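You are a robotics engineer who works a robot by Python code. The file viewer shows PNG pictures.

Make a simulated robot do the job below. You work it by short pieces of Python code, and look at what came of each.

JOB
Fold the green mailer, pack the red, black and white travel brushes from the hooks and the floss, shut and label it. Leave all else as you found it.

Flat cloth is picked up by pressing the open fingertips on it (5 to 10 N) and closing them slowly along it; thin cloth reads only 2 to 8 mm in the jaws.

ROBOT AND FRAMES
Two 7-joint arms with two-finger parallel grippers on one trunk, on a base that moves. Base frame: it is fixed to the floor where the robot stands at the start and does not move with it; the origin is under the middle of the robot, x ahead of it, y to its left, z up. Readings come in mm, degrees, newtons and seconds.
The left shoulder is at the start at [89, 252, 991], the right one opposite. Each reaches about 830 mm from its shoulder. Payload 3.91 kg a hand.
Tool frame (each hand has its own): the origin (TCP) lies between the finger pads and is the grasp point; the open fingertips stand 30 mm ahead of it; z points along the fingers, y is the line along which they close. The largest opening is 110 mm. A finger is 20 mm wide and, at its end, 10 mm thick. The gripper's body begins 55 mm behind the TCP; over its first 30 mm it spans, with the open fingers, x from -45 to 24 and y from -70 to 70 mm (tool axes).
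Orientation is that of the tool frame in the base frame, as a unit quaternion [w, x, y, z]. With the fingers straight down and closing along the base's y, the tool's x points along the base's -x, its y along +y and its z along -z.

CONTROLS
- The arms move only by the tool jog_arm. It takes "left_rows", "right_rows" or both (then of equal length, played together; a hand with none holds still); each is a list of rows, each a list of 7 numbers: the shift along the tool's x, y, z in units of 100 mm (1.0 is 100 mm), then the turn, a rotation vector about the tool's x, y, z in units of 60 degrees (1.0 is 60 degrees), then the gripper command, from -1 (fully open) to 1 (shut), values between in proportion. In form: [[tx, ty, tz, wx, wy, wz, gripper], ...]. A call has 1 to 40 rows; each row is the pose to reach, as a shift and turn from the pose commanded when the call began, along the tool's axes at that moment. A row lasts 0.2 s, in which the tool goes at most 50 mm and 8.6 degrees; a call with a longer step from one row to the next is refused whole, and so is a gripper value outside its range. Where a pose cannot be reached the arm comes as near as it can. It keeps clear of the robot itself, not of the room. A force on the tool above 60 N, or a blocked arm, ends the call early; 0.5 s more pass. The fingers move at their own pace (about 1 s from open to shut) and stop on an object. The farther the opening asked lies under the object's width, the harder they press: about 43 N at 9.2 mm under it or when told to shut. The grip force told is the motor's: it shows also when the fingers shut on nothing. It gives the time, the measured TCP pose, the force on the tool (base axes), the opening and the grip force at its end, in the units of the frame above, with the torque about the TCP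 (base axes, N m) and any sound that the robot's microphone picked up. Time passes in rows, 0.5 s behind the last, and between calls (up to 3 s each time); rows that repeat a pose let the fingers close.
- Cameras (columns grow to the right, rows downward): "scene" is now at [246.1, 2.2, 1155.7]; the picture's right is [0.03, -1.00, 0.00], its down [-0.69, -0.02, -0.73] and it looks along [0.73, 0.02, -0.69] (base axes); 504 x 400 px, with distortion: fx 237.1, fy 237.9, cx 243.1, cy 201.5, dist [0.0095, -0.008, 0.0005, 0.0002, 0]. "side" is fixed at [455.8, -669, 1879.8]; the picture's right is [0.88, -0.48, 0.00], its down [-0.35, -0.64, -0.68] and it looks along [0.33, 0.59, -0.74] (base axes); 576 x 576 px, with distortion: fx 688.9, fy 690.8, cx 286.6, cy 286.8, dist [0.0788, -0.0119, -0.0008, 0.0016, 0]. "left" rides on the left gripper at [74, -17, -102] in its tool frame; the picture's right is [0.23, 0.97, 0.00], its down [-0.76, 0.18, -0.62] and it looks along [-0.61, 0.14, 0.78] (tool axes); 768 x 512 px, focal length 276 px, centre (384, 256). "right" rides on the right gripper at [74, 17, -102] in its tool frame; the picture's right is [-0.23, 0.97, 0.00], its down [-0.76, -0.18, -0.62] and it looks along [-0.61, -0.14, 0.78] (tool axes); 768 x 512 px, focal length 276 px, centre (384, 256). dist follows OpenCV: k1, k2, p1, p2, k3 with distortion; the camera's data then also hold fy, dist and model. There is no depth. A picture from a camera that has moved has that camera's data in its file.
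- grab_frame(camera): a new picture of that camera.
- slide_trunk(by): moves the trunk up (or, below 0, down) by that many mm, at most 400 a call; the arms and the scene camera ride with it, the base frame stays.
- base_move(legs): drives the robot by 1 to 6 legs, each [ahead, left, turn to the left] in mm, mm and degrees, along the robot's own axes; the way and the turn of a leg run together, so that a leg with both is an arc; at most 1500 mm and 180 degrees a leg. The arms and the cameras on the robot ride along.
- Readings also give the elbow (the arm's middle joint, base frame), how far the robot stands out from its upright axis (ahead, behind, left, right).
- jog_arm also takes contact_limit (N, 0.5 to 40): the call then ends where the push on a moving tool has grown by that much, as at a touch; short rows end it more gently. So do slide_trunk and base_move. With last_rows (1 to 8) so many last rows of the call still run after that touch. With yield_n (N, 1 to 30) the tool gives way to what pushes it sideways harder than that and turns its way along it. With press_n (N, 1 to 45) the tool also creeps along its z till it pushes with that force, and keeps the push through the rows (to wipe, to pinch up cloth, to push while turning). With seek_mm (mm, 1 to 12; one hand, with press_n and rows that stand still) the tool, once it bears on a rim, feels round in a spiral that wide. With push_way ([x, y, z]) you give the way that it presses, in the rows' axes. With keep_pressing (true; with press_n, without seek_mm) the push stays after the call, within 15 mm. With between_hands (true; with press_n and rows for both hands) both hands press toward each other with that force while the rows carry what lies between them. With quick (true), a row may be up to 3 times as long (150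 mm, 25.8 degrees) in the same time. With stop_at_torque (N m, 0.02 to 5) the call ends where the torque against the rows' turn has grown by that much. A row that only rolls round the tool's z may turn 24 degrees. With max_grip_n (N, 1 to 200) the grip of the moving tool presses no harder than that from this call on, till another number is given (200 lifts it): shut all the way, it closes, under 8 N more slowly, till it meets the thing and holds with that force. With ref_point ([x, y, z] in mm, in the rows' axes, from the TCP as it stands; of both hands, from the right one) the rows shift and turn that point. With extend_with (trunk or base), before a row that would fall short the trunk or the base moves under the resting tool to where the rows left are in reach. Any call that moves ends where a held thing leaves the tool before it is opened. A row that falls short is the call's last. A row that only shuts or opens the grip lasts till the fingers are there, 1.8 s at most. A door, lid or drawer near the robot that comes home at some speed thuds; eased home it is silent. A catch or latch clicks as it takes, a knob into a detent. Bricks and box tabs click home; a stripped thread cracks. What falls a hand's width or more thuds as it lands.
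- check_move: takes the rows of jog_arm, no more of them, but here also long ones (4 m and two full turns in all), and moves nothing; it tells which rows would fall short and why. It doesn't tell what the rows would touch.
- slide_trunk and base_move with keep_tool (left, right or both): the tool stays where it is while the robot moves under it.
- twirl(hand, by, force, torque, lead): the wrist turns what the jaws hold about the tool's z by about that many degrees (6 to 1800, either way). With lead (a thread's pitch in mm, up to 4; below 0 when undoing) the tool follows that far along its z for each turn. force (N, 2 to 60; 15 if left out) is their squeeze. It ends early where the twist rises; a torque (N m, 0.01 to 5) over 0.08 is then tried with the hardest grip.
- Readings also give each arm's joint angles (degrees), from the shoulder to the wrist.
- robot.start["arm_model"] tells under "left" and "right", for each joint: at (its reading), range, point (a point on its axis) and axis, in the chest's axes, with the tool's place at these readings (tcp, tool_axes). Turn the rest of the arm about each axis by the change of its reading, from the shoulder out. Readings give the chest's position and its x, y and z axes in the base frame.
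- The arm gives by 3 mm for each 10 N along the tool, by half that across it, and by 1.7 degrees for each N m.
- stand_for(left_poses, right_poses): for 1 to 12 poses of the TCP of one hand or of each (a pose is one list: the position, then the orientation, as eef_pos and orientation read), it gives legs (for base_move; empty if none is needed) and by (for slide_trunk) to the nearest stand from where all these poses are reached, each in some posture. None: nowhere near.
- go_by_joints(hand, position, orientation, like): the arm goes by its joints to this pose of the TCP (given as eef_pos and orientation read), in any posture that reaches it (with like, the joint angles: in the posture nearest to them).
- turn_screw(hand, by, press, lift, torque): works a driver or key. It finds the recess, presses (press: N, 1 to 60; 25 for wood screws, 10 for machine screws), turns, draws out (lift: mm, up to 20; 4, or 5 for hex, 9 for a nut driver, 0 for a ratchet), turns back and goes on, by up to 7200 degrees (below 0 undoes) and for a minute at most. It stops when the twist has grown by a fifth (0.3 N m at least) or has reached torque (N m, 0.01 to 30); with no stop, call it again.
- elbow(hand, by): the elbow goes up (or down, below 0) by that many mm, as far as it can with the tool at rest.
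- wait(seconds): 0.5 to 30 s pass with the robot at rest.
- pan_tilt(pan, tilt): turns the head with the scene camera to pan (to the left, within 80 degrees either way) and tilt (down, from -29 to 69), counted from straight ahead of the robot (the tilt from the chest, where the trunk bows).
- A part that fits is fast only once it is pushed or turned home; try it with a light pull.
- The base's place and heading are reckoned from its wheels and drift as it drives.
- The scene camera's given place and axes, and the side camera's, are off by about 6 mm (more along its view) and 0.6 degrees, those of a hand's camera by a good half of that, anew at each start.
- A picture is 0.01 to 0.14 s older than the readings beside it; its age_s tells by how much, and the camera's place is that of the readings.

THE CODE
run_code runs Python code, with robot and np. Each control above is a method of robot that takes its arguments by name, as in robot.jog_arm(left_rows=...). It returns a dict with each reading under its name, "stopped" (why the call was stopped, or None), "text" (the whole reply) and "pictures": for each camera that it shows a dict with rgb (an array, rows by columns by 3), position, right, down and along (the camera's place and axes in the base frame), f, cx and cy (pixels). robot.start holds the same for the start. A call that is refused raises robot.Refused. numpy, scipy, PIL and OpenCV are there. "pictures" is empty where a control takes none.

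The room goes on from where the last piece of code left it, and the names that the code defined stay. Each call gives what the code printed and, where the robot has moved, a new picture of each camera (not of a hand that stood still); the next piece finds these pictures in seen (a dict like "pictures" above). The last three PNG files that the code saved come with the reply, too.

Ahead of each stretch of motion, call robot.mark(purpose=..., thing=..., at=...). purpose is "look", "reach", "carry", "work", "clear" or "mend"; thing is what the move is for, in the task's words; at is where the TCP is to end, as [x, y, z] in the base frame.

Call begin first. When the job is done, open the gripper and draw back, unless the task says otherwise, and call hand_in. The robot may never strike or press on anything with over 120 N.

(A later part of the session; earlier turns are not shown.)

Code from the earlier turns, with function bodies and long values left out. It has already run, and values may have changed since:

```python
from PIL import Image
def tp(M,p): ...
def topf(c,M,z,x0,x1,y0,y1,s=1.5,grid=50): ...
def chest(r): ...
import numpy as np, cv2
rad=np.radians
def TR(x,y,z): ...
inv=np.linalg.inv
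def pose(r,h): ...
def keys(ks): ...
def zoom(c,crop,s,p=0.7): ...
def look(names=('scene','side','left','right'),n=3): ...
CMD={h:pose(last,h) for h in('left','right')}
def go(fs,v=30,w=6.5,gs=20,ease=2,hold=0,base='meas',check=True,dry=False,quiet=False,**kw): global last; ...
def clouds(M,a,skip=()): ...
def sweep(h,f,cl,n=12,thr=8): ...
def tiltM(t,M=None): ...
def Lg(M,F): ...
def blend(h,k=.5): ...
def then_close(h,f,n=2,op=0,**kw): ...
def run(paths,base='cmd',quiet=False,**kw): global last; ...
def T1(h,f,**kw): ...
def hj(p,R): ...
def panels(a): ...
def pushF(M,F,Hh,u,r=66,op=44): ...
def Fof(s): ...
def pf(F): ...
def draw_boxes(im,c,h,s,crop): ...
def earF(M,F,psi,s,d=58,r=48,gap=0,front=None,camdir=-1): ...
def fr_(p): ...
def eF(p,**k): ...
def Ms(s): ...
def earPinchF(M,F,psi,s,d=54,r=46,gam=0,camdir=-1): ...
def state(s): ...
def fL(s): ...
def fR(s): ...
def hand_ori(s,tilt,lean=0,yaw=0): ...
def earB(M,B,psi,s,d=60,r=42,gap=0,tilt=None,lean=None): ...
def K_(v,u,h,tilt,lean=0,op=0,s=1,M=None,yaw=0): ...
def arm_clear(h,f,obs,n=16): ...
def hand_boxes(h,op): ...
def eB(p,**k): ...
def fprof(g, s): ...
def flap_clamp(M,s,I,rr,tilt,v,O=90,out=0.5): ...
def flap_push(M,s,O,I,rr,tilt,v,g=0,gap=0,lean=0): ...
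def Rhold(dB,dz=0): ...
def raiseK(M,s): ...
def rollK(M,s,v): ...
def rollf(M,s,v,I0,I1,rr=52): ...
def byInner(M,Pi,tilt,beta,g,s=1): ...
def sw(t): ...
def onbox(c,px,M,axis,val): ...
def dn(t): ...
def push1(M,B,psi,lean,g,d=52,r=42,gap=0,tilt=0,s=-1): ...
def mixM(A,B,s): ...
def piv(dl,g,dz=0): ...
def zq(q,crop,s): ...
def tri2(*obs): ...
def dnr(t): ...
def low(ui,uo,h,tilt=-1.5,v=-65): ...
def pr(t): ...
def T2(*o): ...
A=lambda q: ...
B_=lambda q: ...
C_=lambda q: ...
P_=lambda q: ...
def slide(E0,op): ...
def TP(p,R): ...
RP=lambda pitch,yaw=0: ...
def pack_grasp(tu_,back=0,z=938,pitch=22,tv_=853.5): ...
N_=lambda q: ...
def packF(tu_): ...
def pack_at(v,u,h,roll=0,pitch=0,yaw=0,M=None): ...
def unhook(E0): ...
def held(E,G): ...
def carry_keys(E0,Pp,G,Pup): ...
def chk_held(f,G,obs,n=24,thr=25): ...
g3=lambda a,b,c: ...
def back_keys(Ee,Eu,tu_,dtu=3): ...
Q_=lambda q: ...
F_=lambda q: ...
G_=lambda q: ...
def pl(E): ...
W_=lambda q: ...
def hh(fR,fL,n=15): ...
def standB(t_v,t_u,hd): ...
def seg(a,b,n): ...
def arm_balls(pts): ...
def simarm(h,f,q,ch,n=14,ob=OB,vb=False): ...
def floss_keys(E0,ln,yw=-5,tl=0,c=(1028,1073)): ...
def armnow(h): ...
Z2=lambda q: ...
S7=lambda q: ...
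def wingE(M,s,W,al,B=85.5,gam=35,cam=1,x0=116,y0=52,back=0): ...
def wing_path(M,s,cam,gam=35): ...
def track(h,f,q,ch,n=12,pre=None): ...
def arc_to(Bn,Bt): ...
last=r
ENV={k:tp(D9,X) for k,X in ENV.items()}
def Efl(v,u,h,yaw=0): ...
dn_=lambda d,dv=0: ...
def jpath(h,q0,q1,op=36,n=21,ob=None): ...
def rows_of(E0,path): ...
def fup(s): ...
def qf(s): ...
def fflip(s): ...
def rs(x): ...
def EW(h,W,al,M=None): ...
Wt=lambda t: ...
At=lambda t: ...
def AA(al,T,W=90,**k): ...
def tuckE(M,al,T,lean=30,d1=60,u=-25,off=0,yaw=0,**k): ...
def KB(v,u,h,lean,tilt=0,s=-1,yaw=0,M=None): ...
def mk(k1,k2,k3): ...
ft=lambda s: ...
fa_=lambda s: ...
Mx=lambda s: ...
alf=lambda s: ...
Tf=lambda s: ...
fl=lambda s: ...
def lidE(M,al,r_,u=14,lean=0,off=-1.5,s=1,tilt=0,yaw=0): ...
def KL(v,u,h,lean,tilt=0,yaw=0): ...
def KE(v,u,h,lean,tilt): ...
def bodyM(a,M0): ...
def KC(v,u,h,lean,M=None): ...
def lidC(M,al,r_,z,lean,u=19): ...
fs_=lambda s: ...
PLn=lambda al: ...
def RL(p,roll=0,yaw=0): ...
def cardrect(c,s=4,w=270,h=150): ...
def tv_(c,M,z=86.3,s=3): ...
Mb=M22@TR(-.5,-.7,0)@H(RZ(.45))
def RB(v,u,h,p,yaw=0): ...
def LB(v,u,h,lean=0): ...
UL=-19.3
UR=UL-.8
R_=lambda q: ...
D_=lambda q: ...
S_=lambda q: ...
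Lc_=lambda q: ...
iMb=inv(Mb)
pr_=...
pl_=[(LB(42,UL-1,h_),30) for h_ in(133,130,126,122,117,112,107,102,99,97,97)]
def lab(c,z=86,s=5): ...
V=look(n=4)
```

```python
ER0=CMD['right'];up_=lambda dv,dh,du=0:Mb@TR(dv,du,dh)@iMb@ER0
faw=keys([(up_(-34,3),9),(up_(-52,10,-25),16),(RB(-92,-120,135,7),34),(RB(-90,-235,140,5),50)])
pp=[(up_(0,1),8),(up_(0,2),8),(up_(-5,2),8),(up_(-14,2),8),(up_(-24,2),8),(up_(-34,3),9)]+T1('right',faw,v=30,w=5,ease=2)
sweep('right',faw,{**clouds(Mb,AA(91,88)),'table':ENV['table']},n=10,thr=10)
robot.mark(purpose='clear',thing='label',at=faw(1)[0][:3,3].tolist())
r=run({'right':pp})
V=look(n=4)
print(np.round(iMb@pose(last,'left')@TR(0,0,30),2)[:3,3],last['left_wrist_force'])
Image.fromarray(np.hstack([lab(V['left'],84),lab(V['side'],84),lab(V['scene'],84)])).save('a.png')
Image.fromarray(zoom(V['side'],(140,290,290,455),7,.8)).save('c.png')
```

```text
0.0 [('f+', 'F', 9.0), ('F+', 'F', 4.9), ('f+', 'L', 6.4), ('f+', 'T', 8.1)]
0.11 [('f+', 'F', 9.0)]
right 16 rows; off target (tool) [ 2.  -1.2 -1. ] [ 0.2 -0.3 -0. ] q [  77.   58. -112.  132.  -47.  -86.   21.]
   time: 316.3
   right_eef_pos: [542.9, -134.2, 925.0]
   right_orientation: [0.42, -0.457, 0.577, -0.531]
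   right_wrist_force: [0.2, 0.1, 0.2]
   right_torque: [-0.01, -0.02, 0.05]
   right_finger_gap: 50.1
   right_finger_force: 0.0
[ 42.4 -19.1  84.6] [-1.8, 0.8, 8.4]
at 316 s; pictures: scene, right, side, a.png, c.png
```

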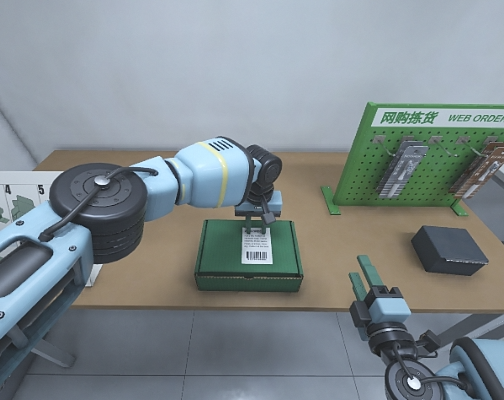

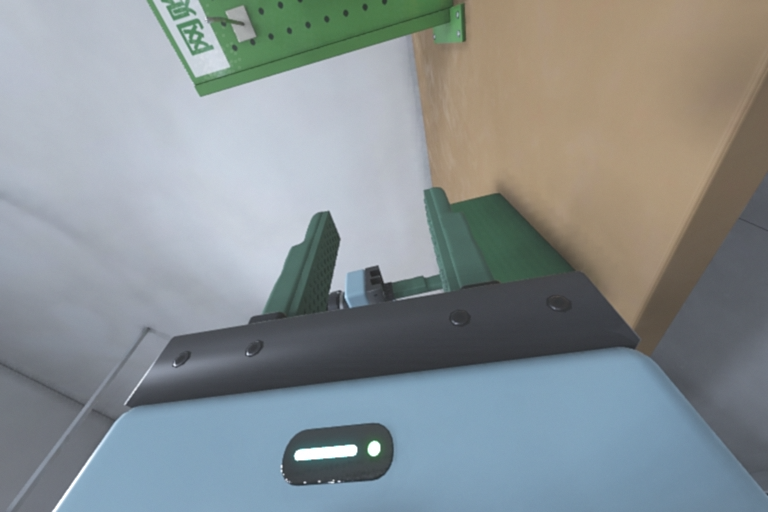

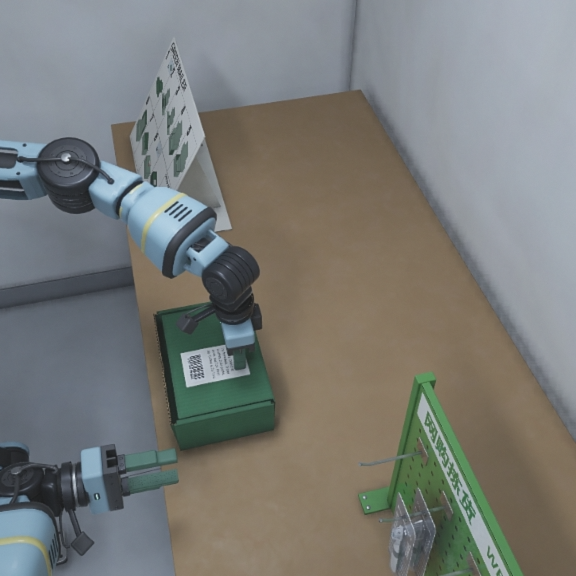

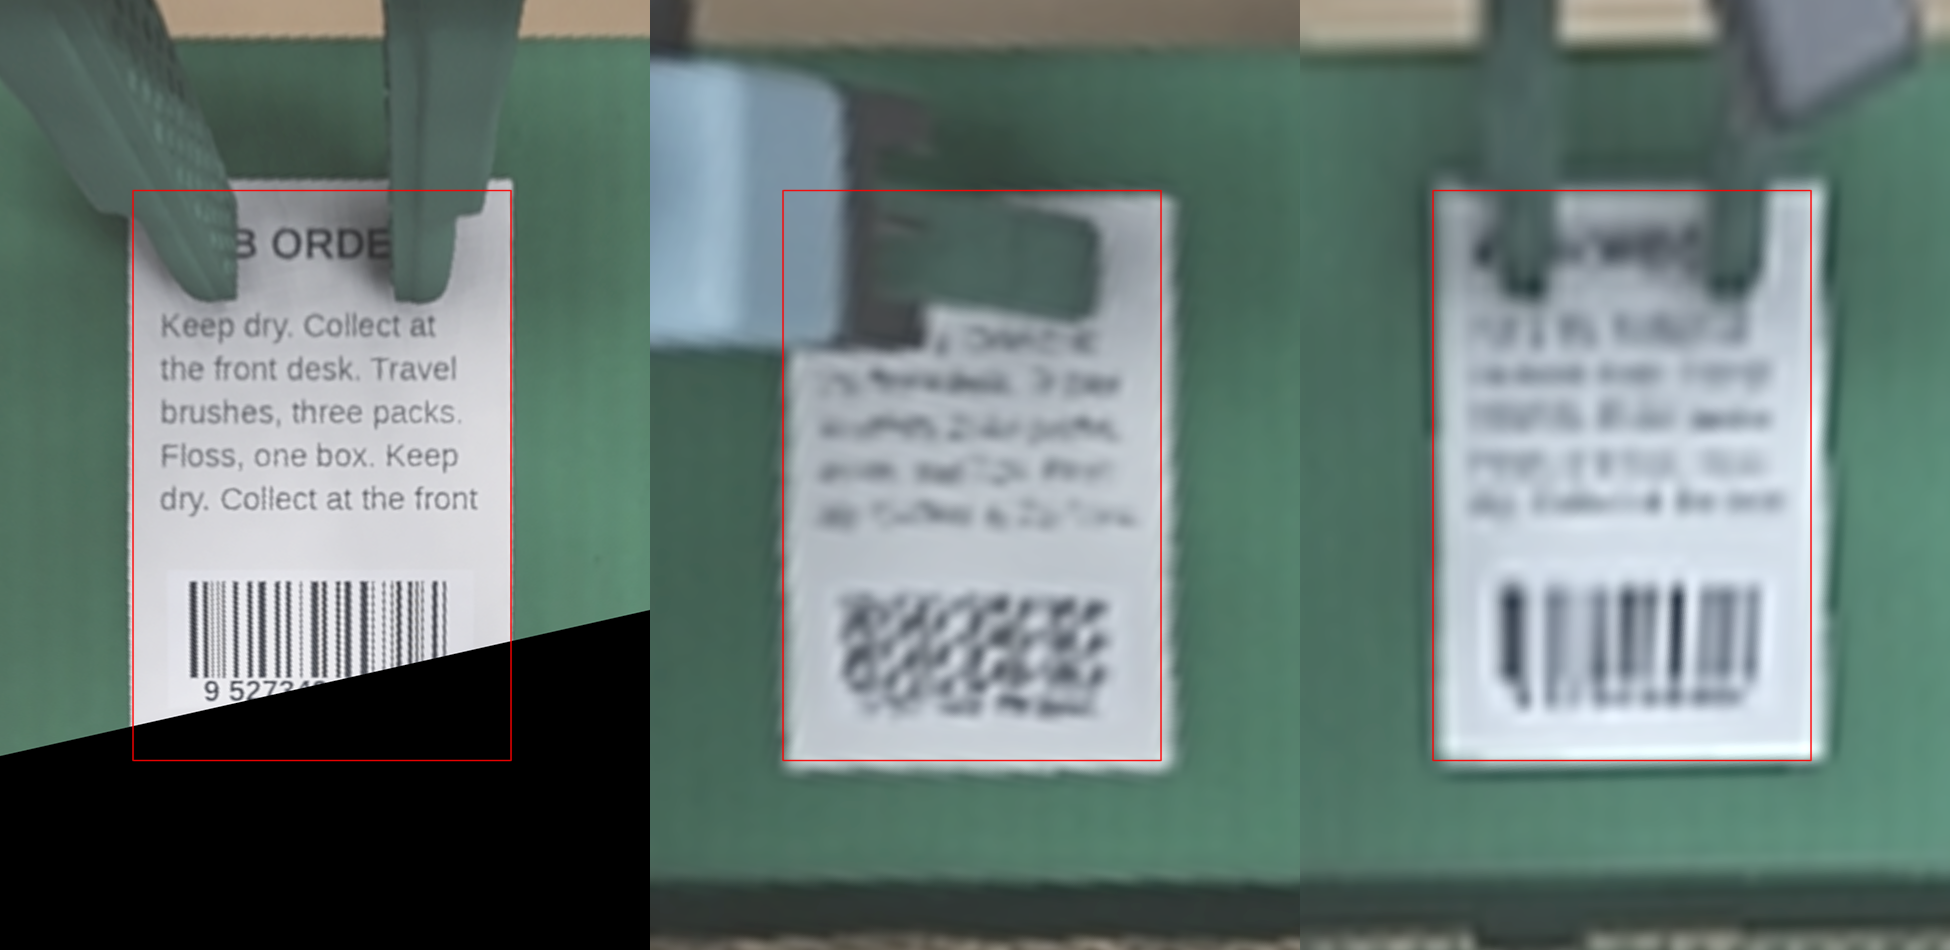

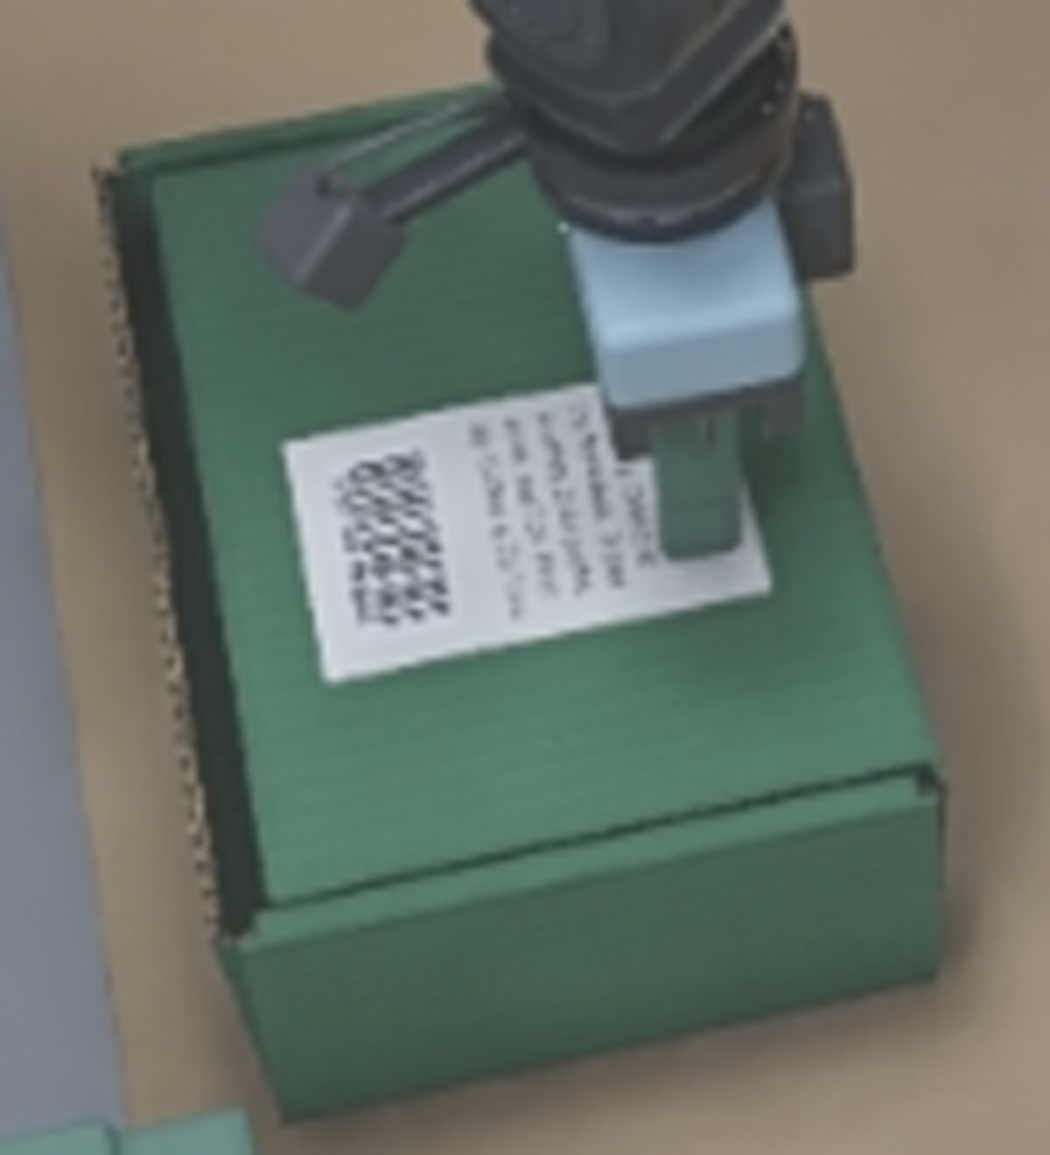

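```python
CMD['left']=pose(last,'left')
robot.mark(purpose='work',thing='label',at=LB(0,UL,84)[:3,3].tolist())
r=run({'left':[(LB(v_,UL-1,h_),30) for v_,h_ in((42,90),(34,96),(18,98),(4,95),(0,90))]},quiet=True)
r=run({'left':[(LB(0,UL-1,h_),30) for h_ in(86,83.5,81.5,80,78.5,77.5,77.5,77.5)]},contact_limit=10)
print(np.round(iMb@pose(last,'left')@TR(0,0,30),2)[:3,3])
```

```text
left 5 rows; off target (tool) [-2.2 -0.6  3.5] [-0.1 -0.1 -0.2] q [ 110.   -2. -111.   61.  100.  -71.   61.]
left 8 rows; off target (tool) [-0.1 -1.4 -6.5] [-0.1 -0.1 -0.1] q [ 110.   -2. -111.   61.  100.  -72.   61.]
   time: 318.9
   left_eef_pos: [711.0, 46.6, 894.9]
   left_orientation: [0.001, 0.118, 0.993, 0.0]
   left_wrist_force: [-0.4, 0.5, -0.4]
   left_torque: [0.0, -0.02, -0.02]
   left_finger_gap: 29.7
   left_finger_force: 0.0
   stopped in row 4 (left hand): the force on the tool changed by as much as was asked; the commanded pose now lies on the row's line, as far along as the tool got
[  0.2 -21.7  84. ]
at 319 s; pictures: scene, left, side
```

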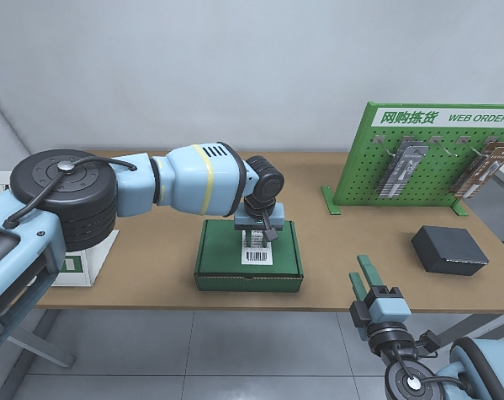

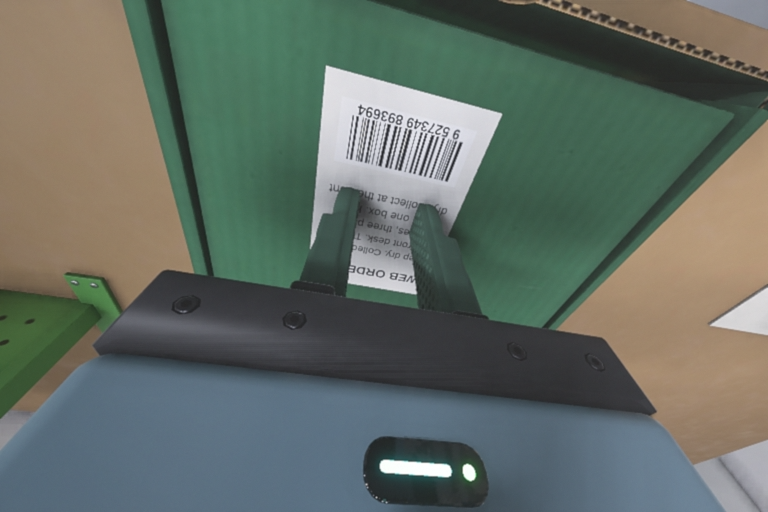

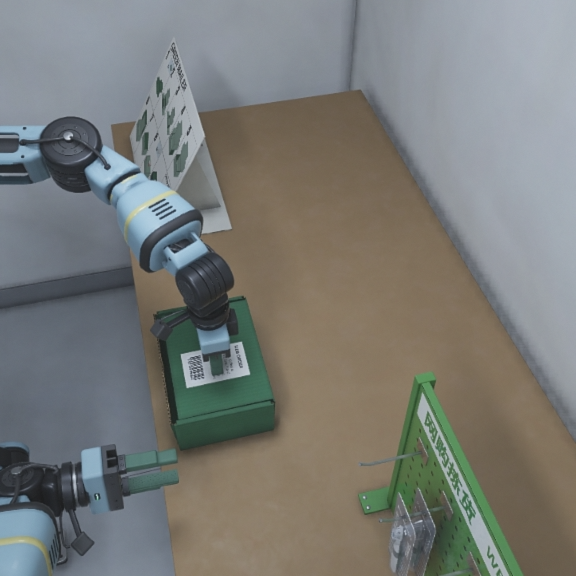

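```python
r=run({'left':[(CMD['left'],30)]*7},press_n=10,quiet=True)
print(np.round(iMb@pose(last,'left')@TR(0,0,30),2)[:3,3],last['left_wrist_force'],last.get('left_mean force'))
CMD['left']=pose(last,'left')
robot.mark(purpose='work',thing='label',at=LB(-41,UL,83)[:3,3].tolist())
r=run({'left':[(LB(v_,UL,h_),30) for v_,h_ in((0,89),(-8,95),(-23,97),(-37,94),(-41,89))]},quiet=True)
r=run({'left':[(CMD['left'],30)]*9},press_n=10)
print(np.round(iMb@pose(last,'left')@TR(0,0,30),2)[:3,3])
```

```text
left 7 rows; off target (tool) [ 0.2 -0.5  0.1] [-0.  -0.2 -0.2] q [ 110.   -2. -111.   61.   99.  -71.   62.]
[  0.1 -22.1  83.9] [1.7, 0.3, 9.8] [0.5, 1.14, 9.6]
left 5 rows; off target (tool) [-1.   1.8  5.1] [-0.1  0.6  0.3] q [ 111.    2. -111.   74.   97.  -70.   70.]
left 9 rows; off target (tool) [-0.5  1.3  6.1] [0.1 0.3 0.3] q [ 111.    2. -111.   74.   97.  -70.   70.]
   time: 323.8
   left_eef_pos: [672.4, 59.7, 893.8]
   left_orientation: [-0.003, 0.121, 0.993, -0.001]
   left_wrist_force: [-0.7, 1.8, 11.0]
   left_mean force: [-0.91, 1.66, 9.54]
   left_torque: [0.04, -0.08, 0.01]
   left_finger_gap: 29.7
   left_finger_force: 0.1
[-40.7 -18.1  82.9]
at 324 s; pictures: scene, left, side
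```

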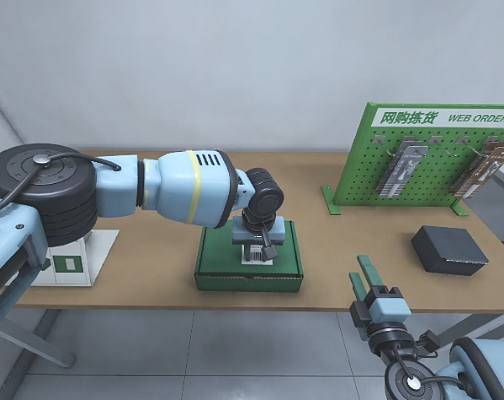

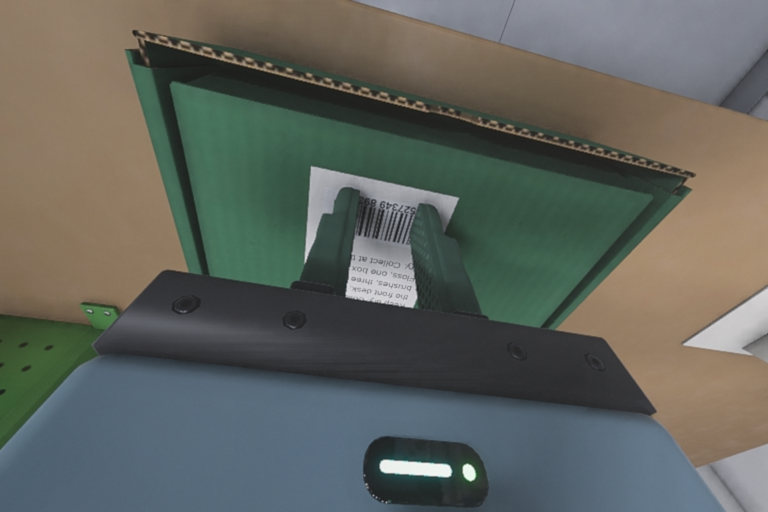

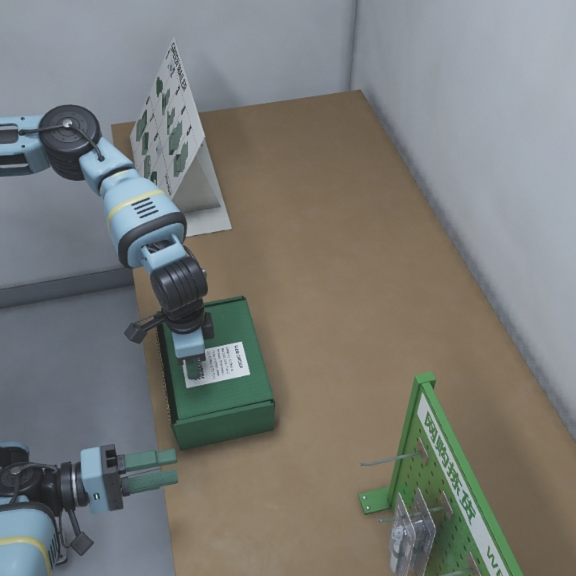

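```python
EL0=pose(last,'left');CMD['left']=EL0
fz=keys([(EL0,30),(LB(-41,UL,115),40),(LB(-30,40,200),75),(LB(-25,150,265,5),100)])
print(simarm('left',fz,last['left_joint angles'],chest(last),ob={'card':ENV['card']}))
robot.mark(purpose='clear',thing='mailer',at=fz(1)[0][:3,3].tolist())
r=go({'left':fz,'right':lambda s:(CMD['right'],50+50*s)},v=32,w=5,ease=3)
V=look(n=8)
Image.fromarray(zoom(V['side'],(140,280,290,460),7,.8)).save('c.png')
Image.fromarray(zoom(V['scene'],(180,205,320,305),9,.8)).save('a.png')
def full(c,z=84,s=4):
    im=topf(c,Mb,z,-105,100,-140,140,s=s,grid=0);im=(255*(im/255.)**.8).astype('u1')
    P=np.array([((140-u)*s*16,(100-v)*s*16) for v,u in((57,UL+37.8),(57,UL-37.8),(-57,UL-37.8),(-57,UL+37.8))],'i4')
    cv2.polylines(im,[P],True,(255,0,0),1,cv2.LINE_AA,4);return im
Image.fromarray(np.vstack([full(V['side']),full(V['scene'])])).save('b.png')
```

```text
({'card': (258, 0.0)}, [130.0, 31.0, -105.0, 96.0, 102.0, -82.0, 62.0], np.float64(0.0), [454.0, 642.0, 1287.0])
left 12 rows; off target (tool) [1.9 0.5 3.2] [ 0.3 -0.  -0.3] q [ 130.   32. -105.   96.  101.  -82.   63.]
right 12 rows; off target (tool) [2.  0.5 0.4] [ 0.3 -0.4 -0. ] q [  76.   58. -113.  132.  -48.  -86.   21.]
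   time: 326.9
   left_eef_pos: [723.0, 221.0, 1072.3]
   left_orientation: [0.043, 0.116, 0.992, -0.008]
   left_wrist_force: [0.5, -0.1, -0.2]
   left_torque: [0.01, 0.01, 0.05]
   left_finger_gap: 99.8
   left_finger_force: 0.1
   right_eef_pos: [544.1, -134.5, 923.2]
   right_orientation: [0.421, -0.457, 0.576, -0.531]
   right_wrist_force: [0.3, 0.3, -0.8]
   right_torque: [-0.02, 0.01, -0.02]
   right_finger_gap: 99.9
   right_finger_force: 0.1
at 327 s; pictures: scene, right, left, side, c.png, a.png, b.png
```

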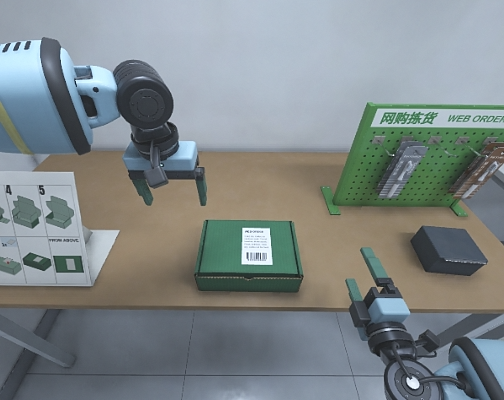

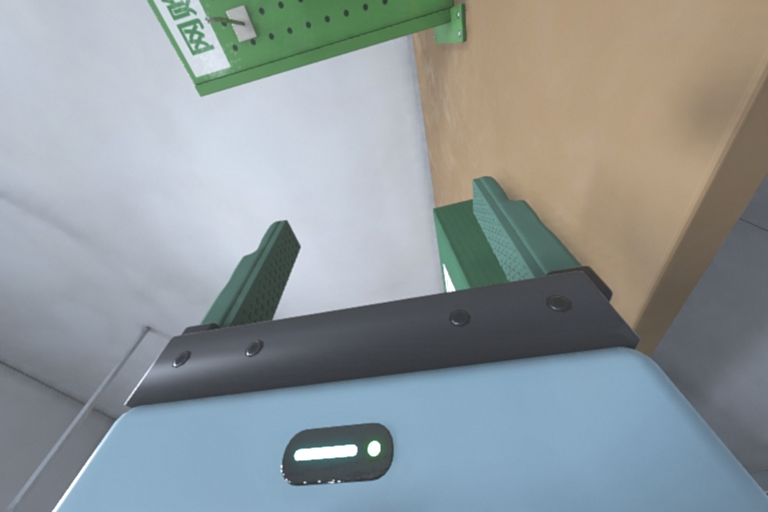

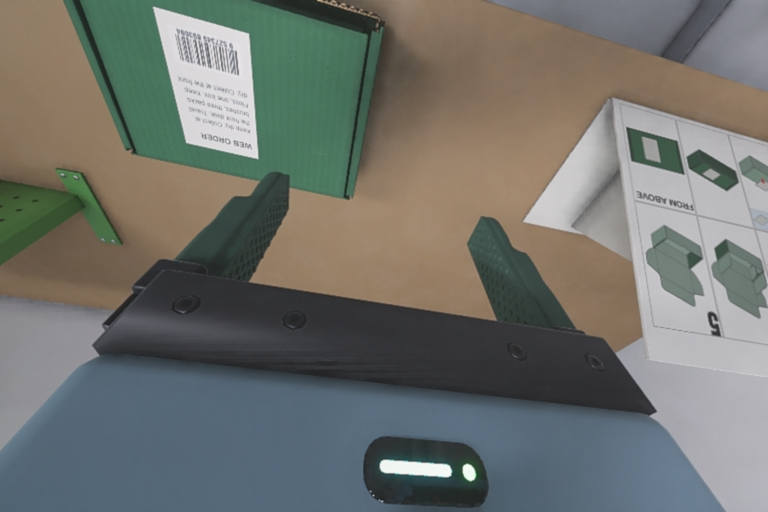

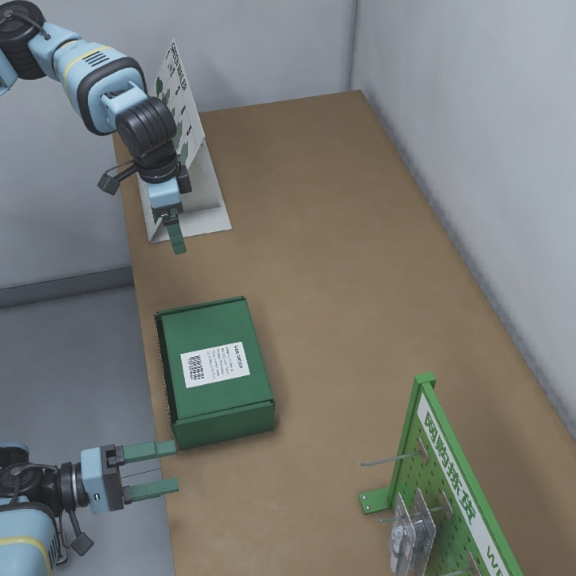

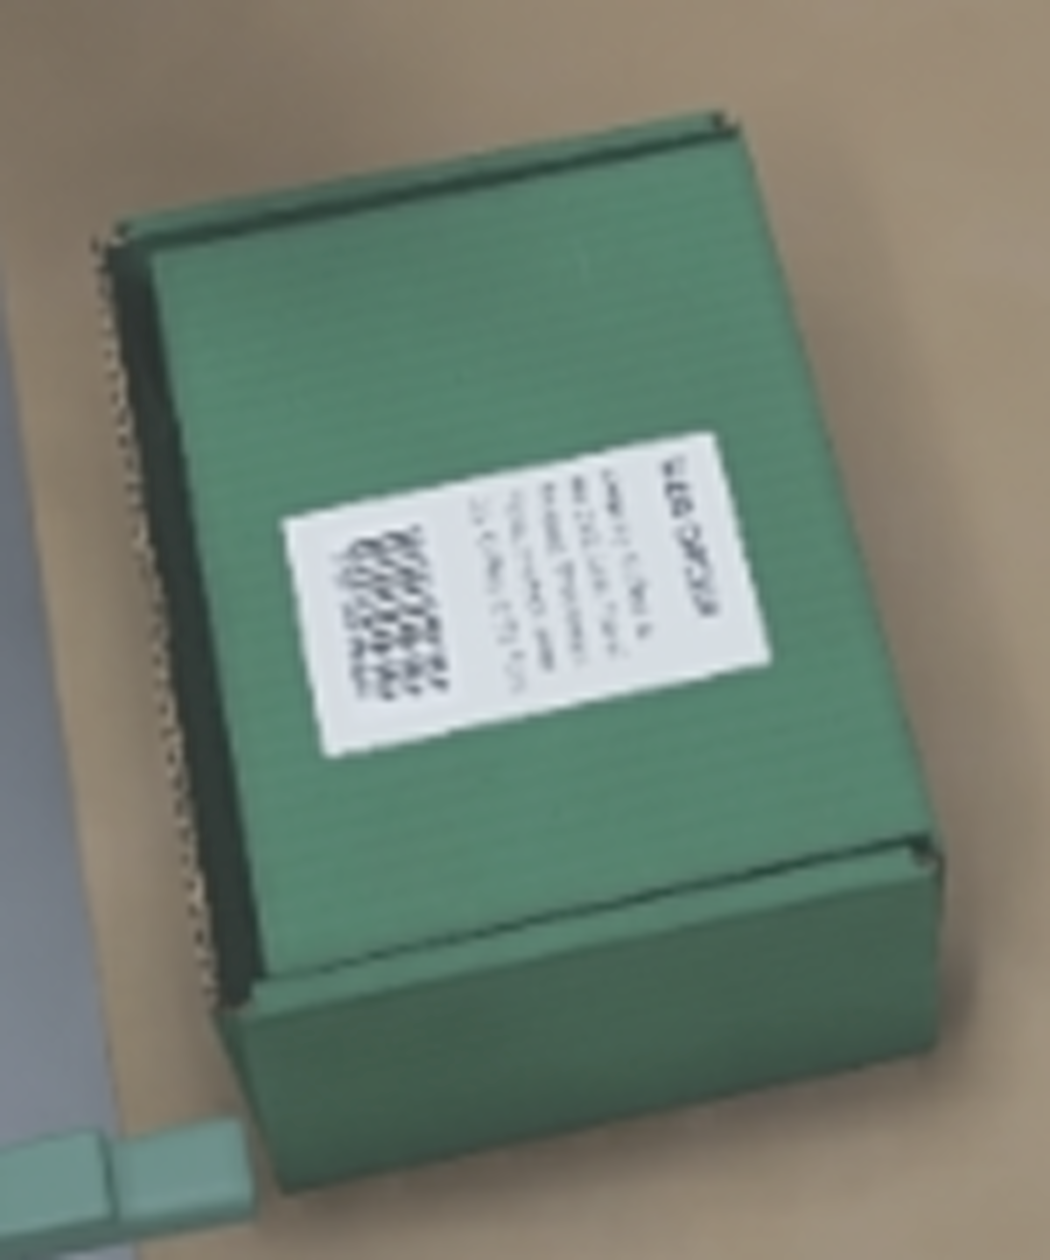

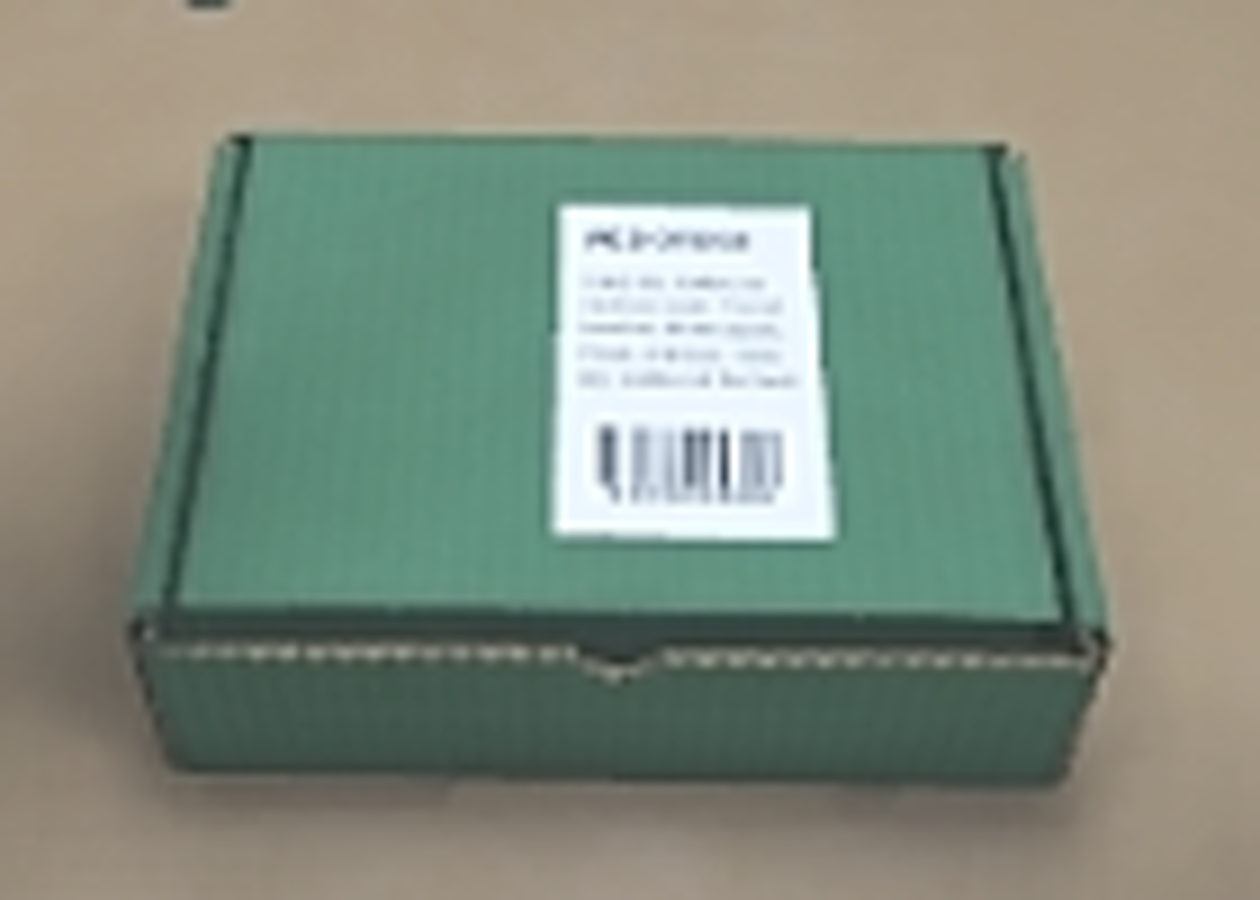

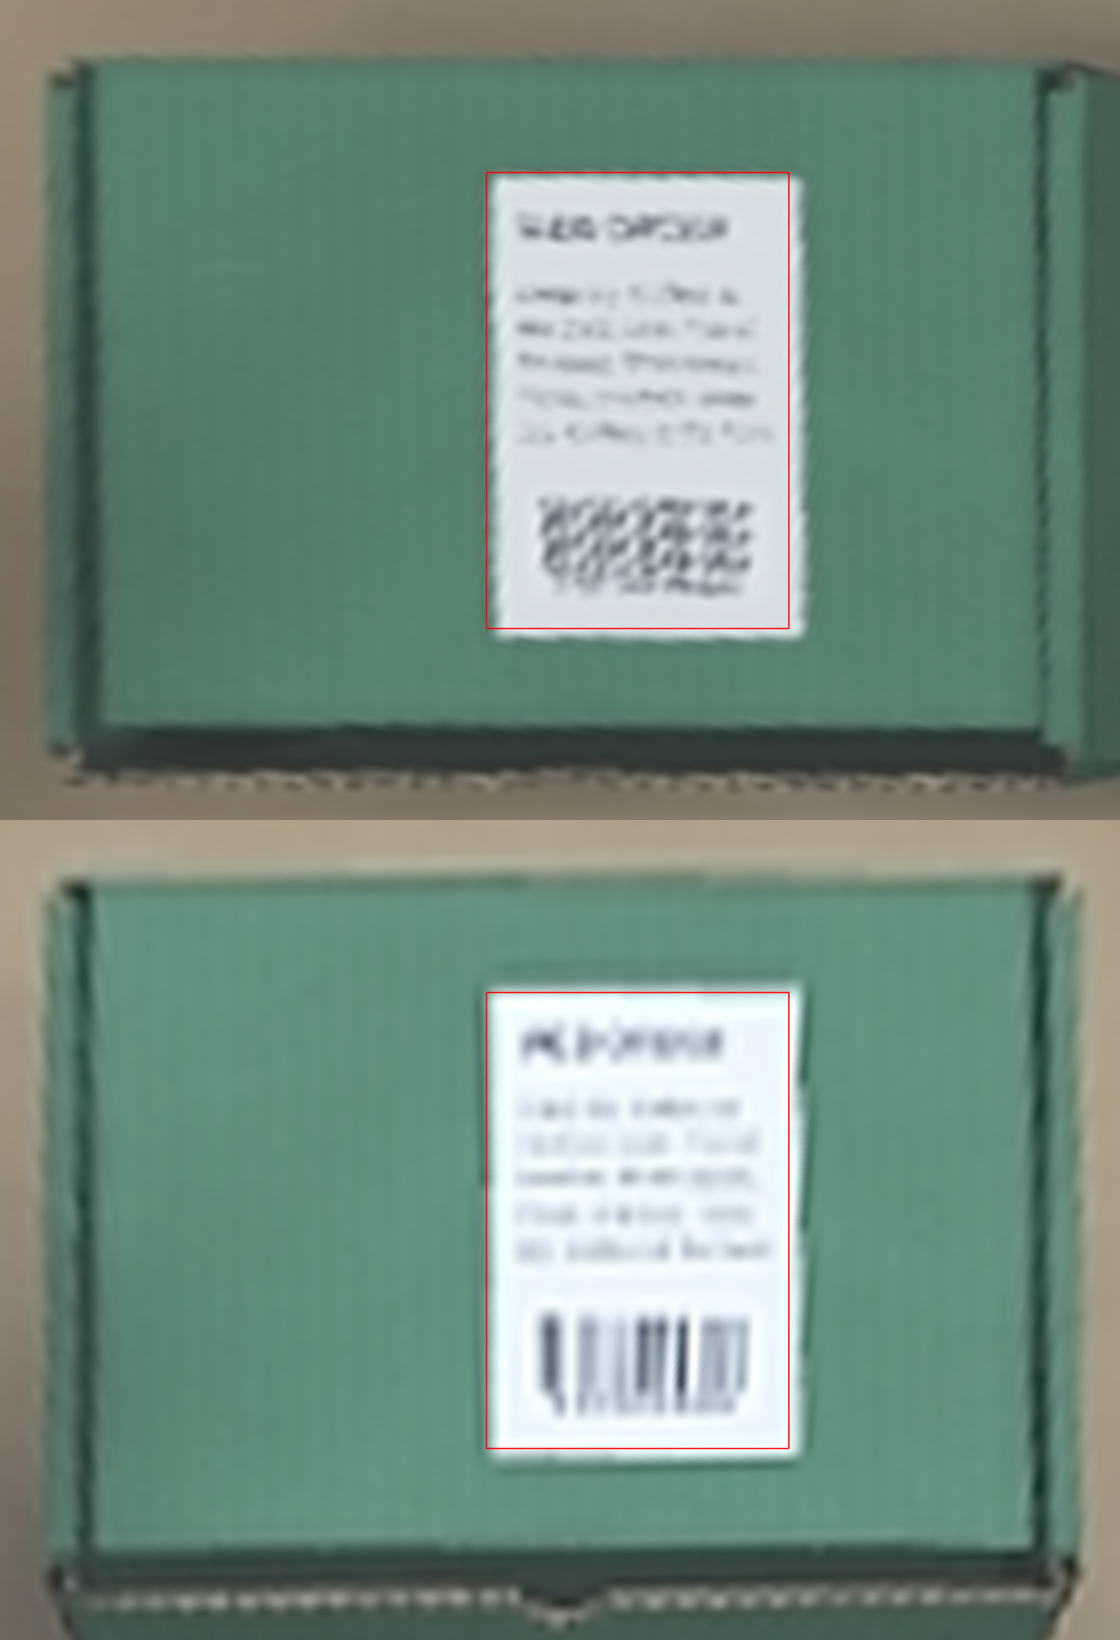

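```python
s0=robot.start['pictures']['side']['rgb'];s1=look(('side',),n=4)['side']['rgb']
Image.fromarray(cv2.resize(np.hstack([s0,s1]),None,fx=1.5,fy=1.5,interpolation=cv2.INTER_CUBIC)).save('a.png')
Image.fromarray(cv2.resize(np.hstack([robot.start['pictures']['scene']['rgb'],V['scene']['rgb']]),None,fx=1.8,fy=1.8,interpolation=cv2.INTER_CUBIC)).save('b.png')
```

```text
at 327 s; pictures: a.png, b.png
```

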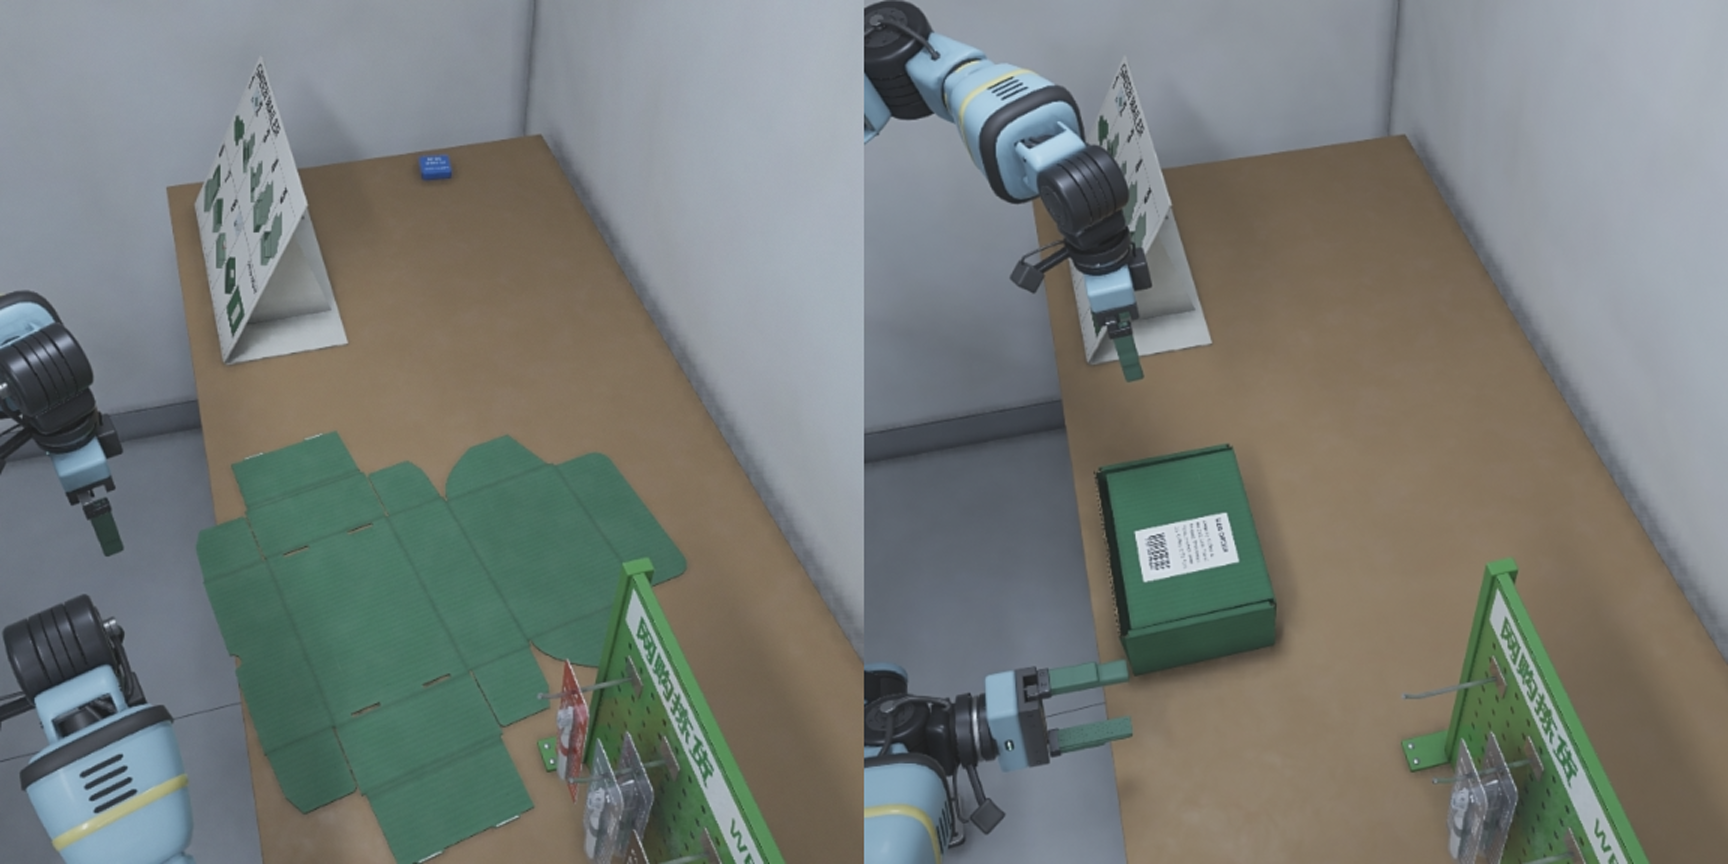

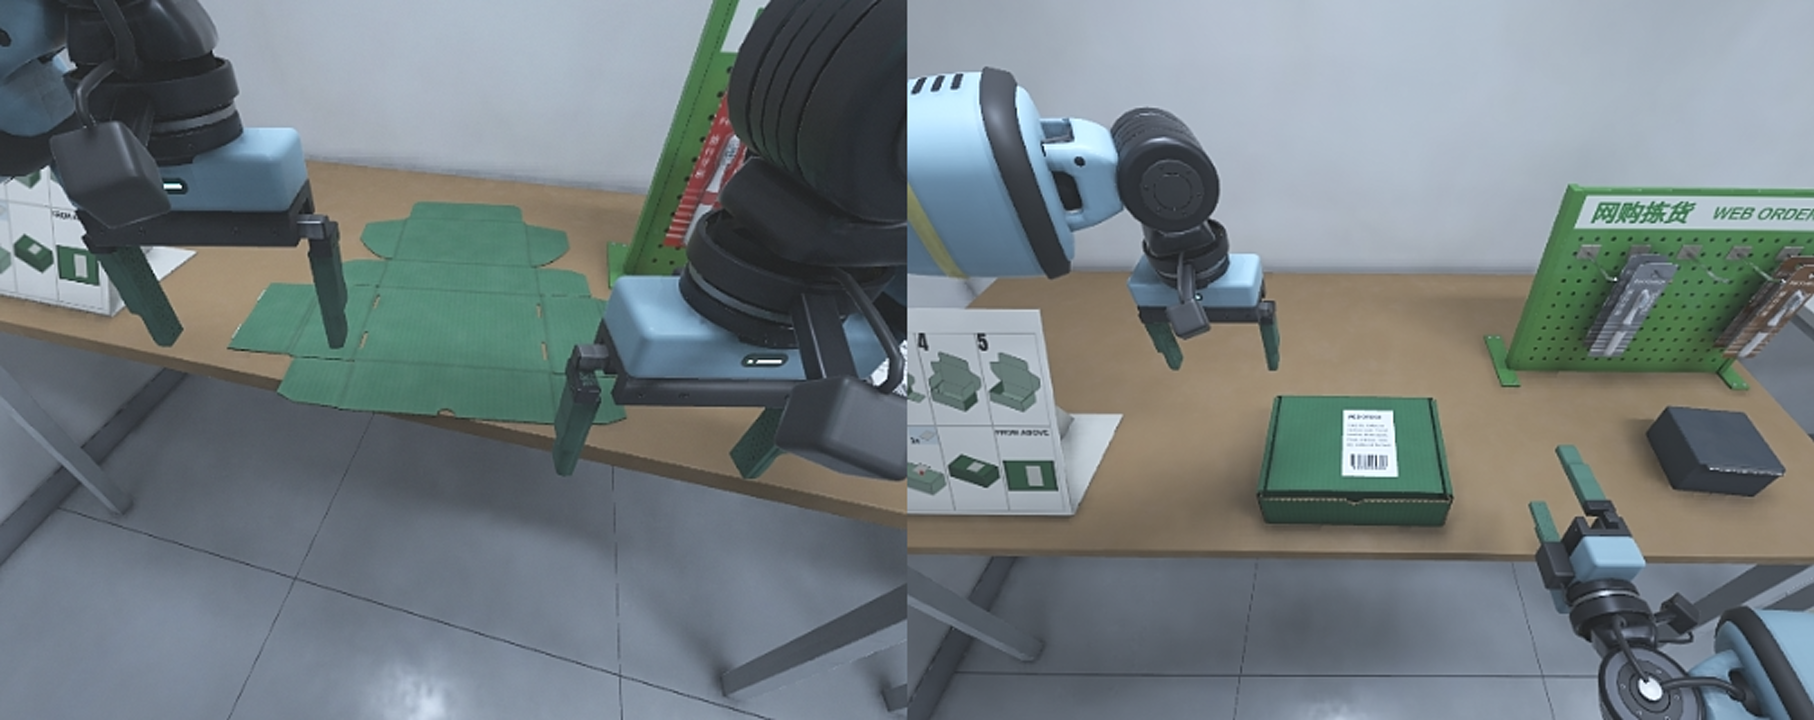

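Request:
hand_in()

```text
Handed in.
```

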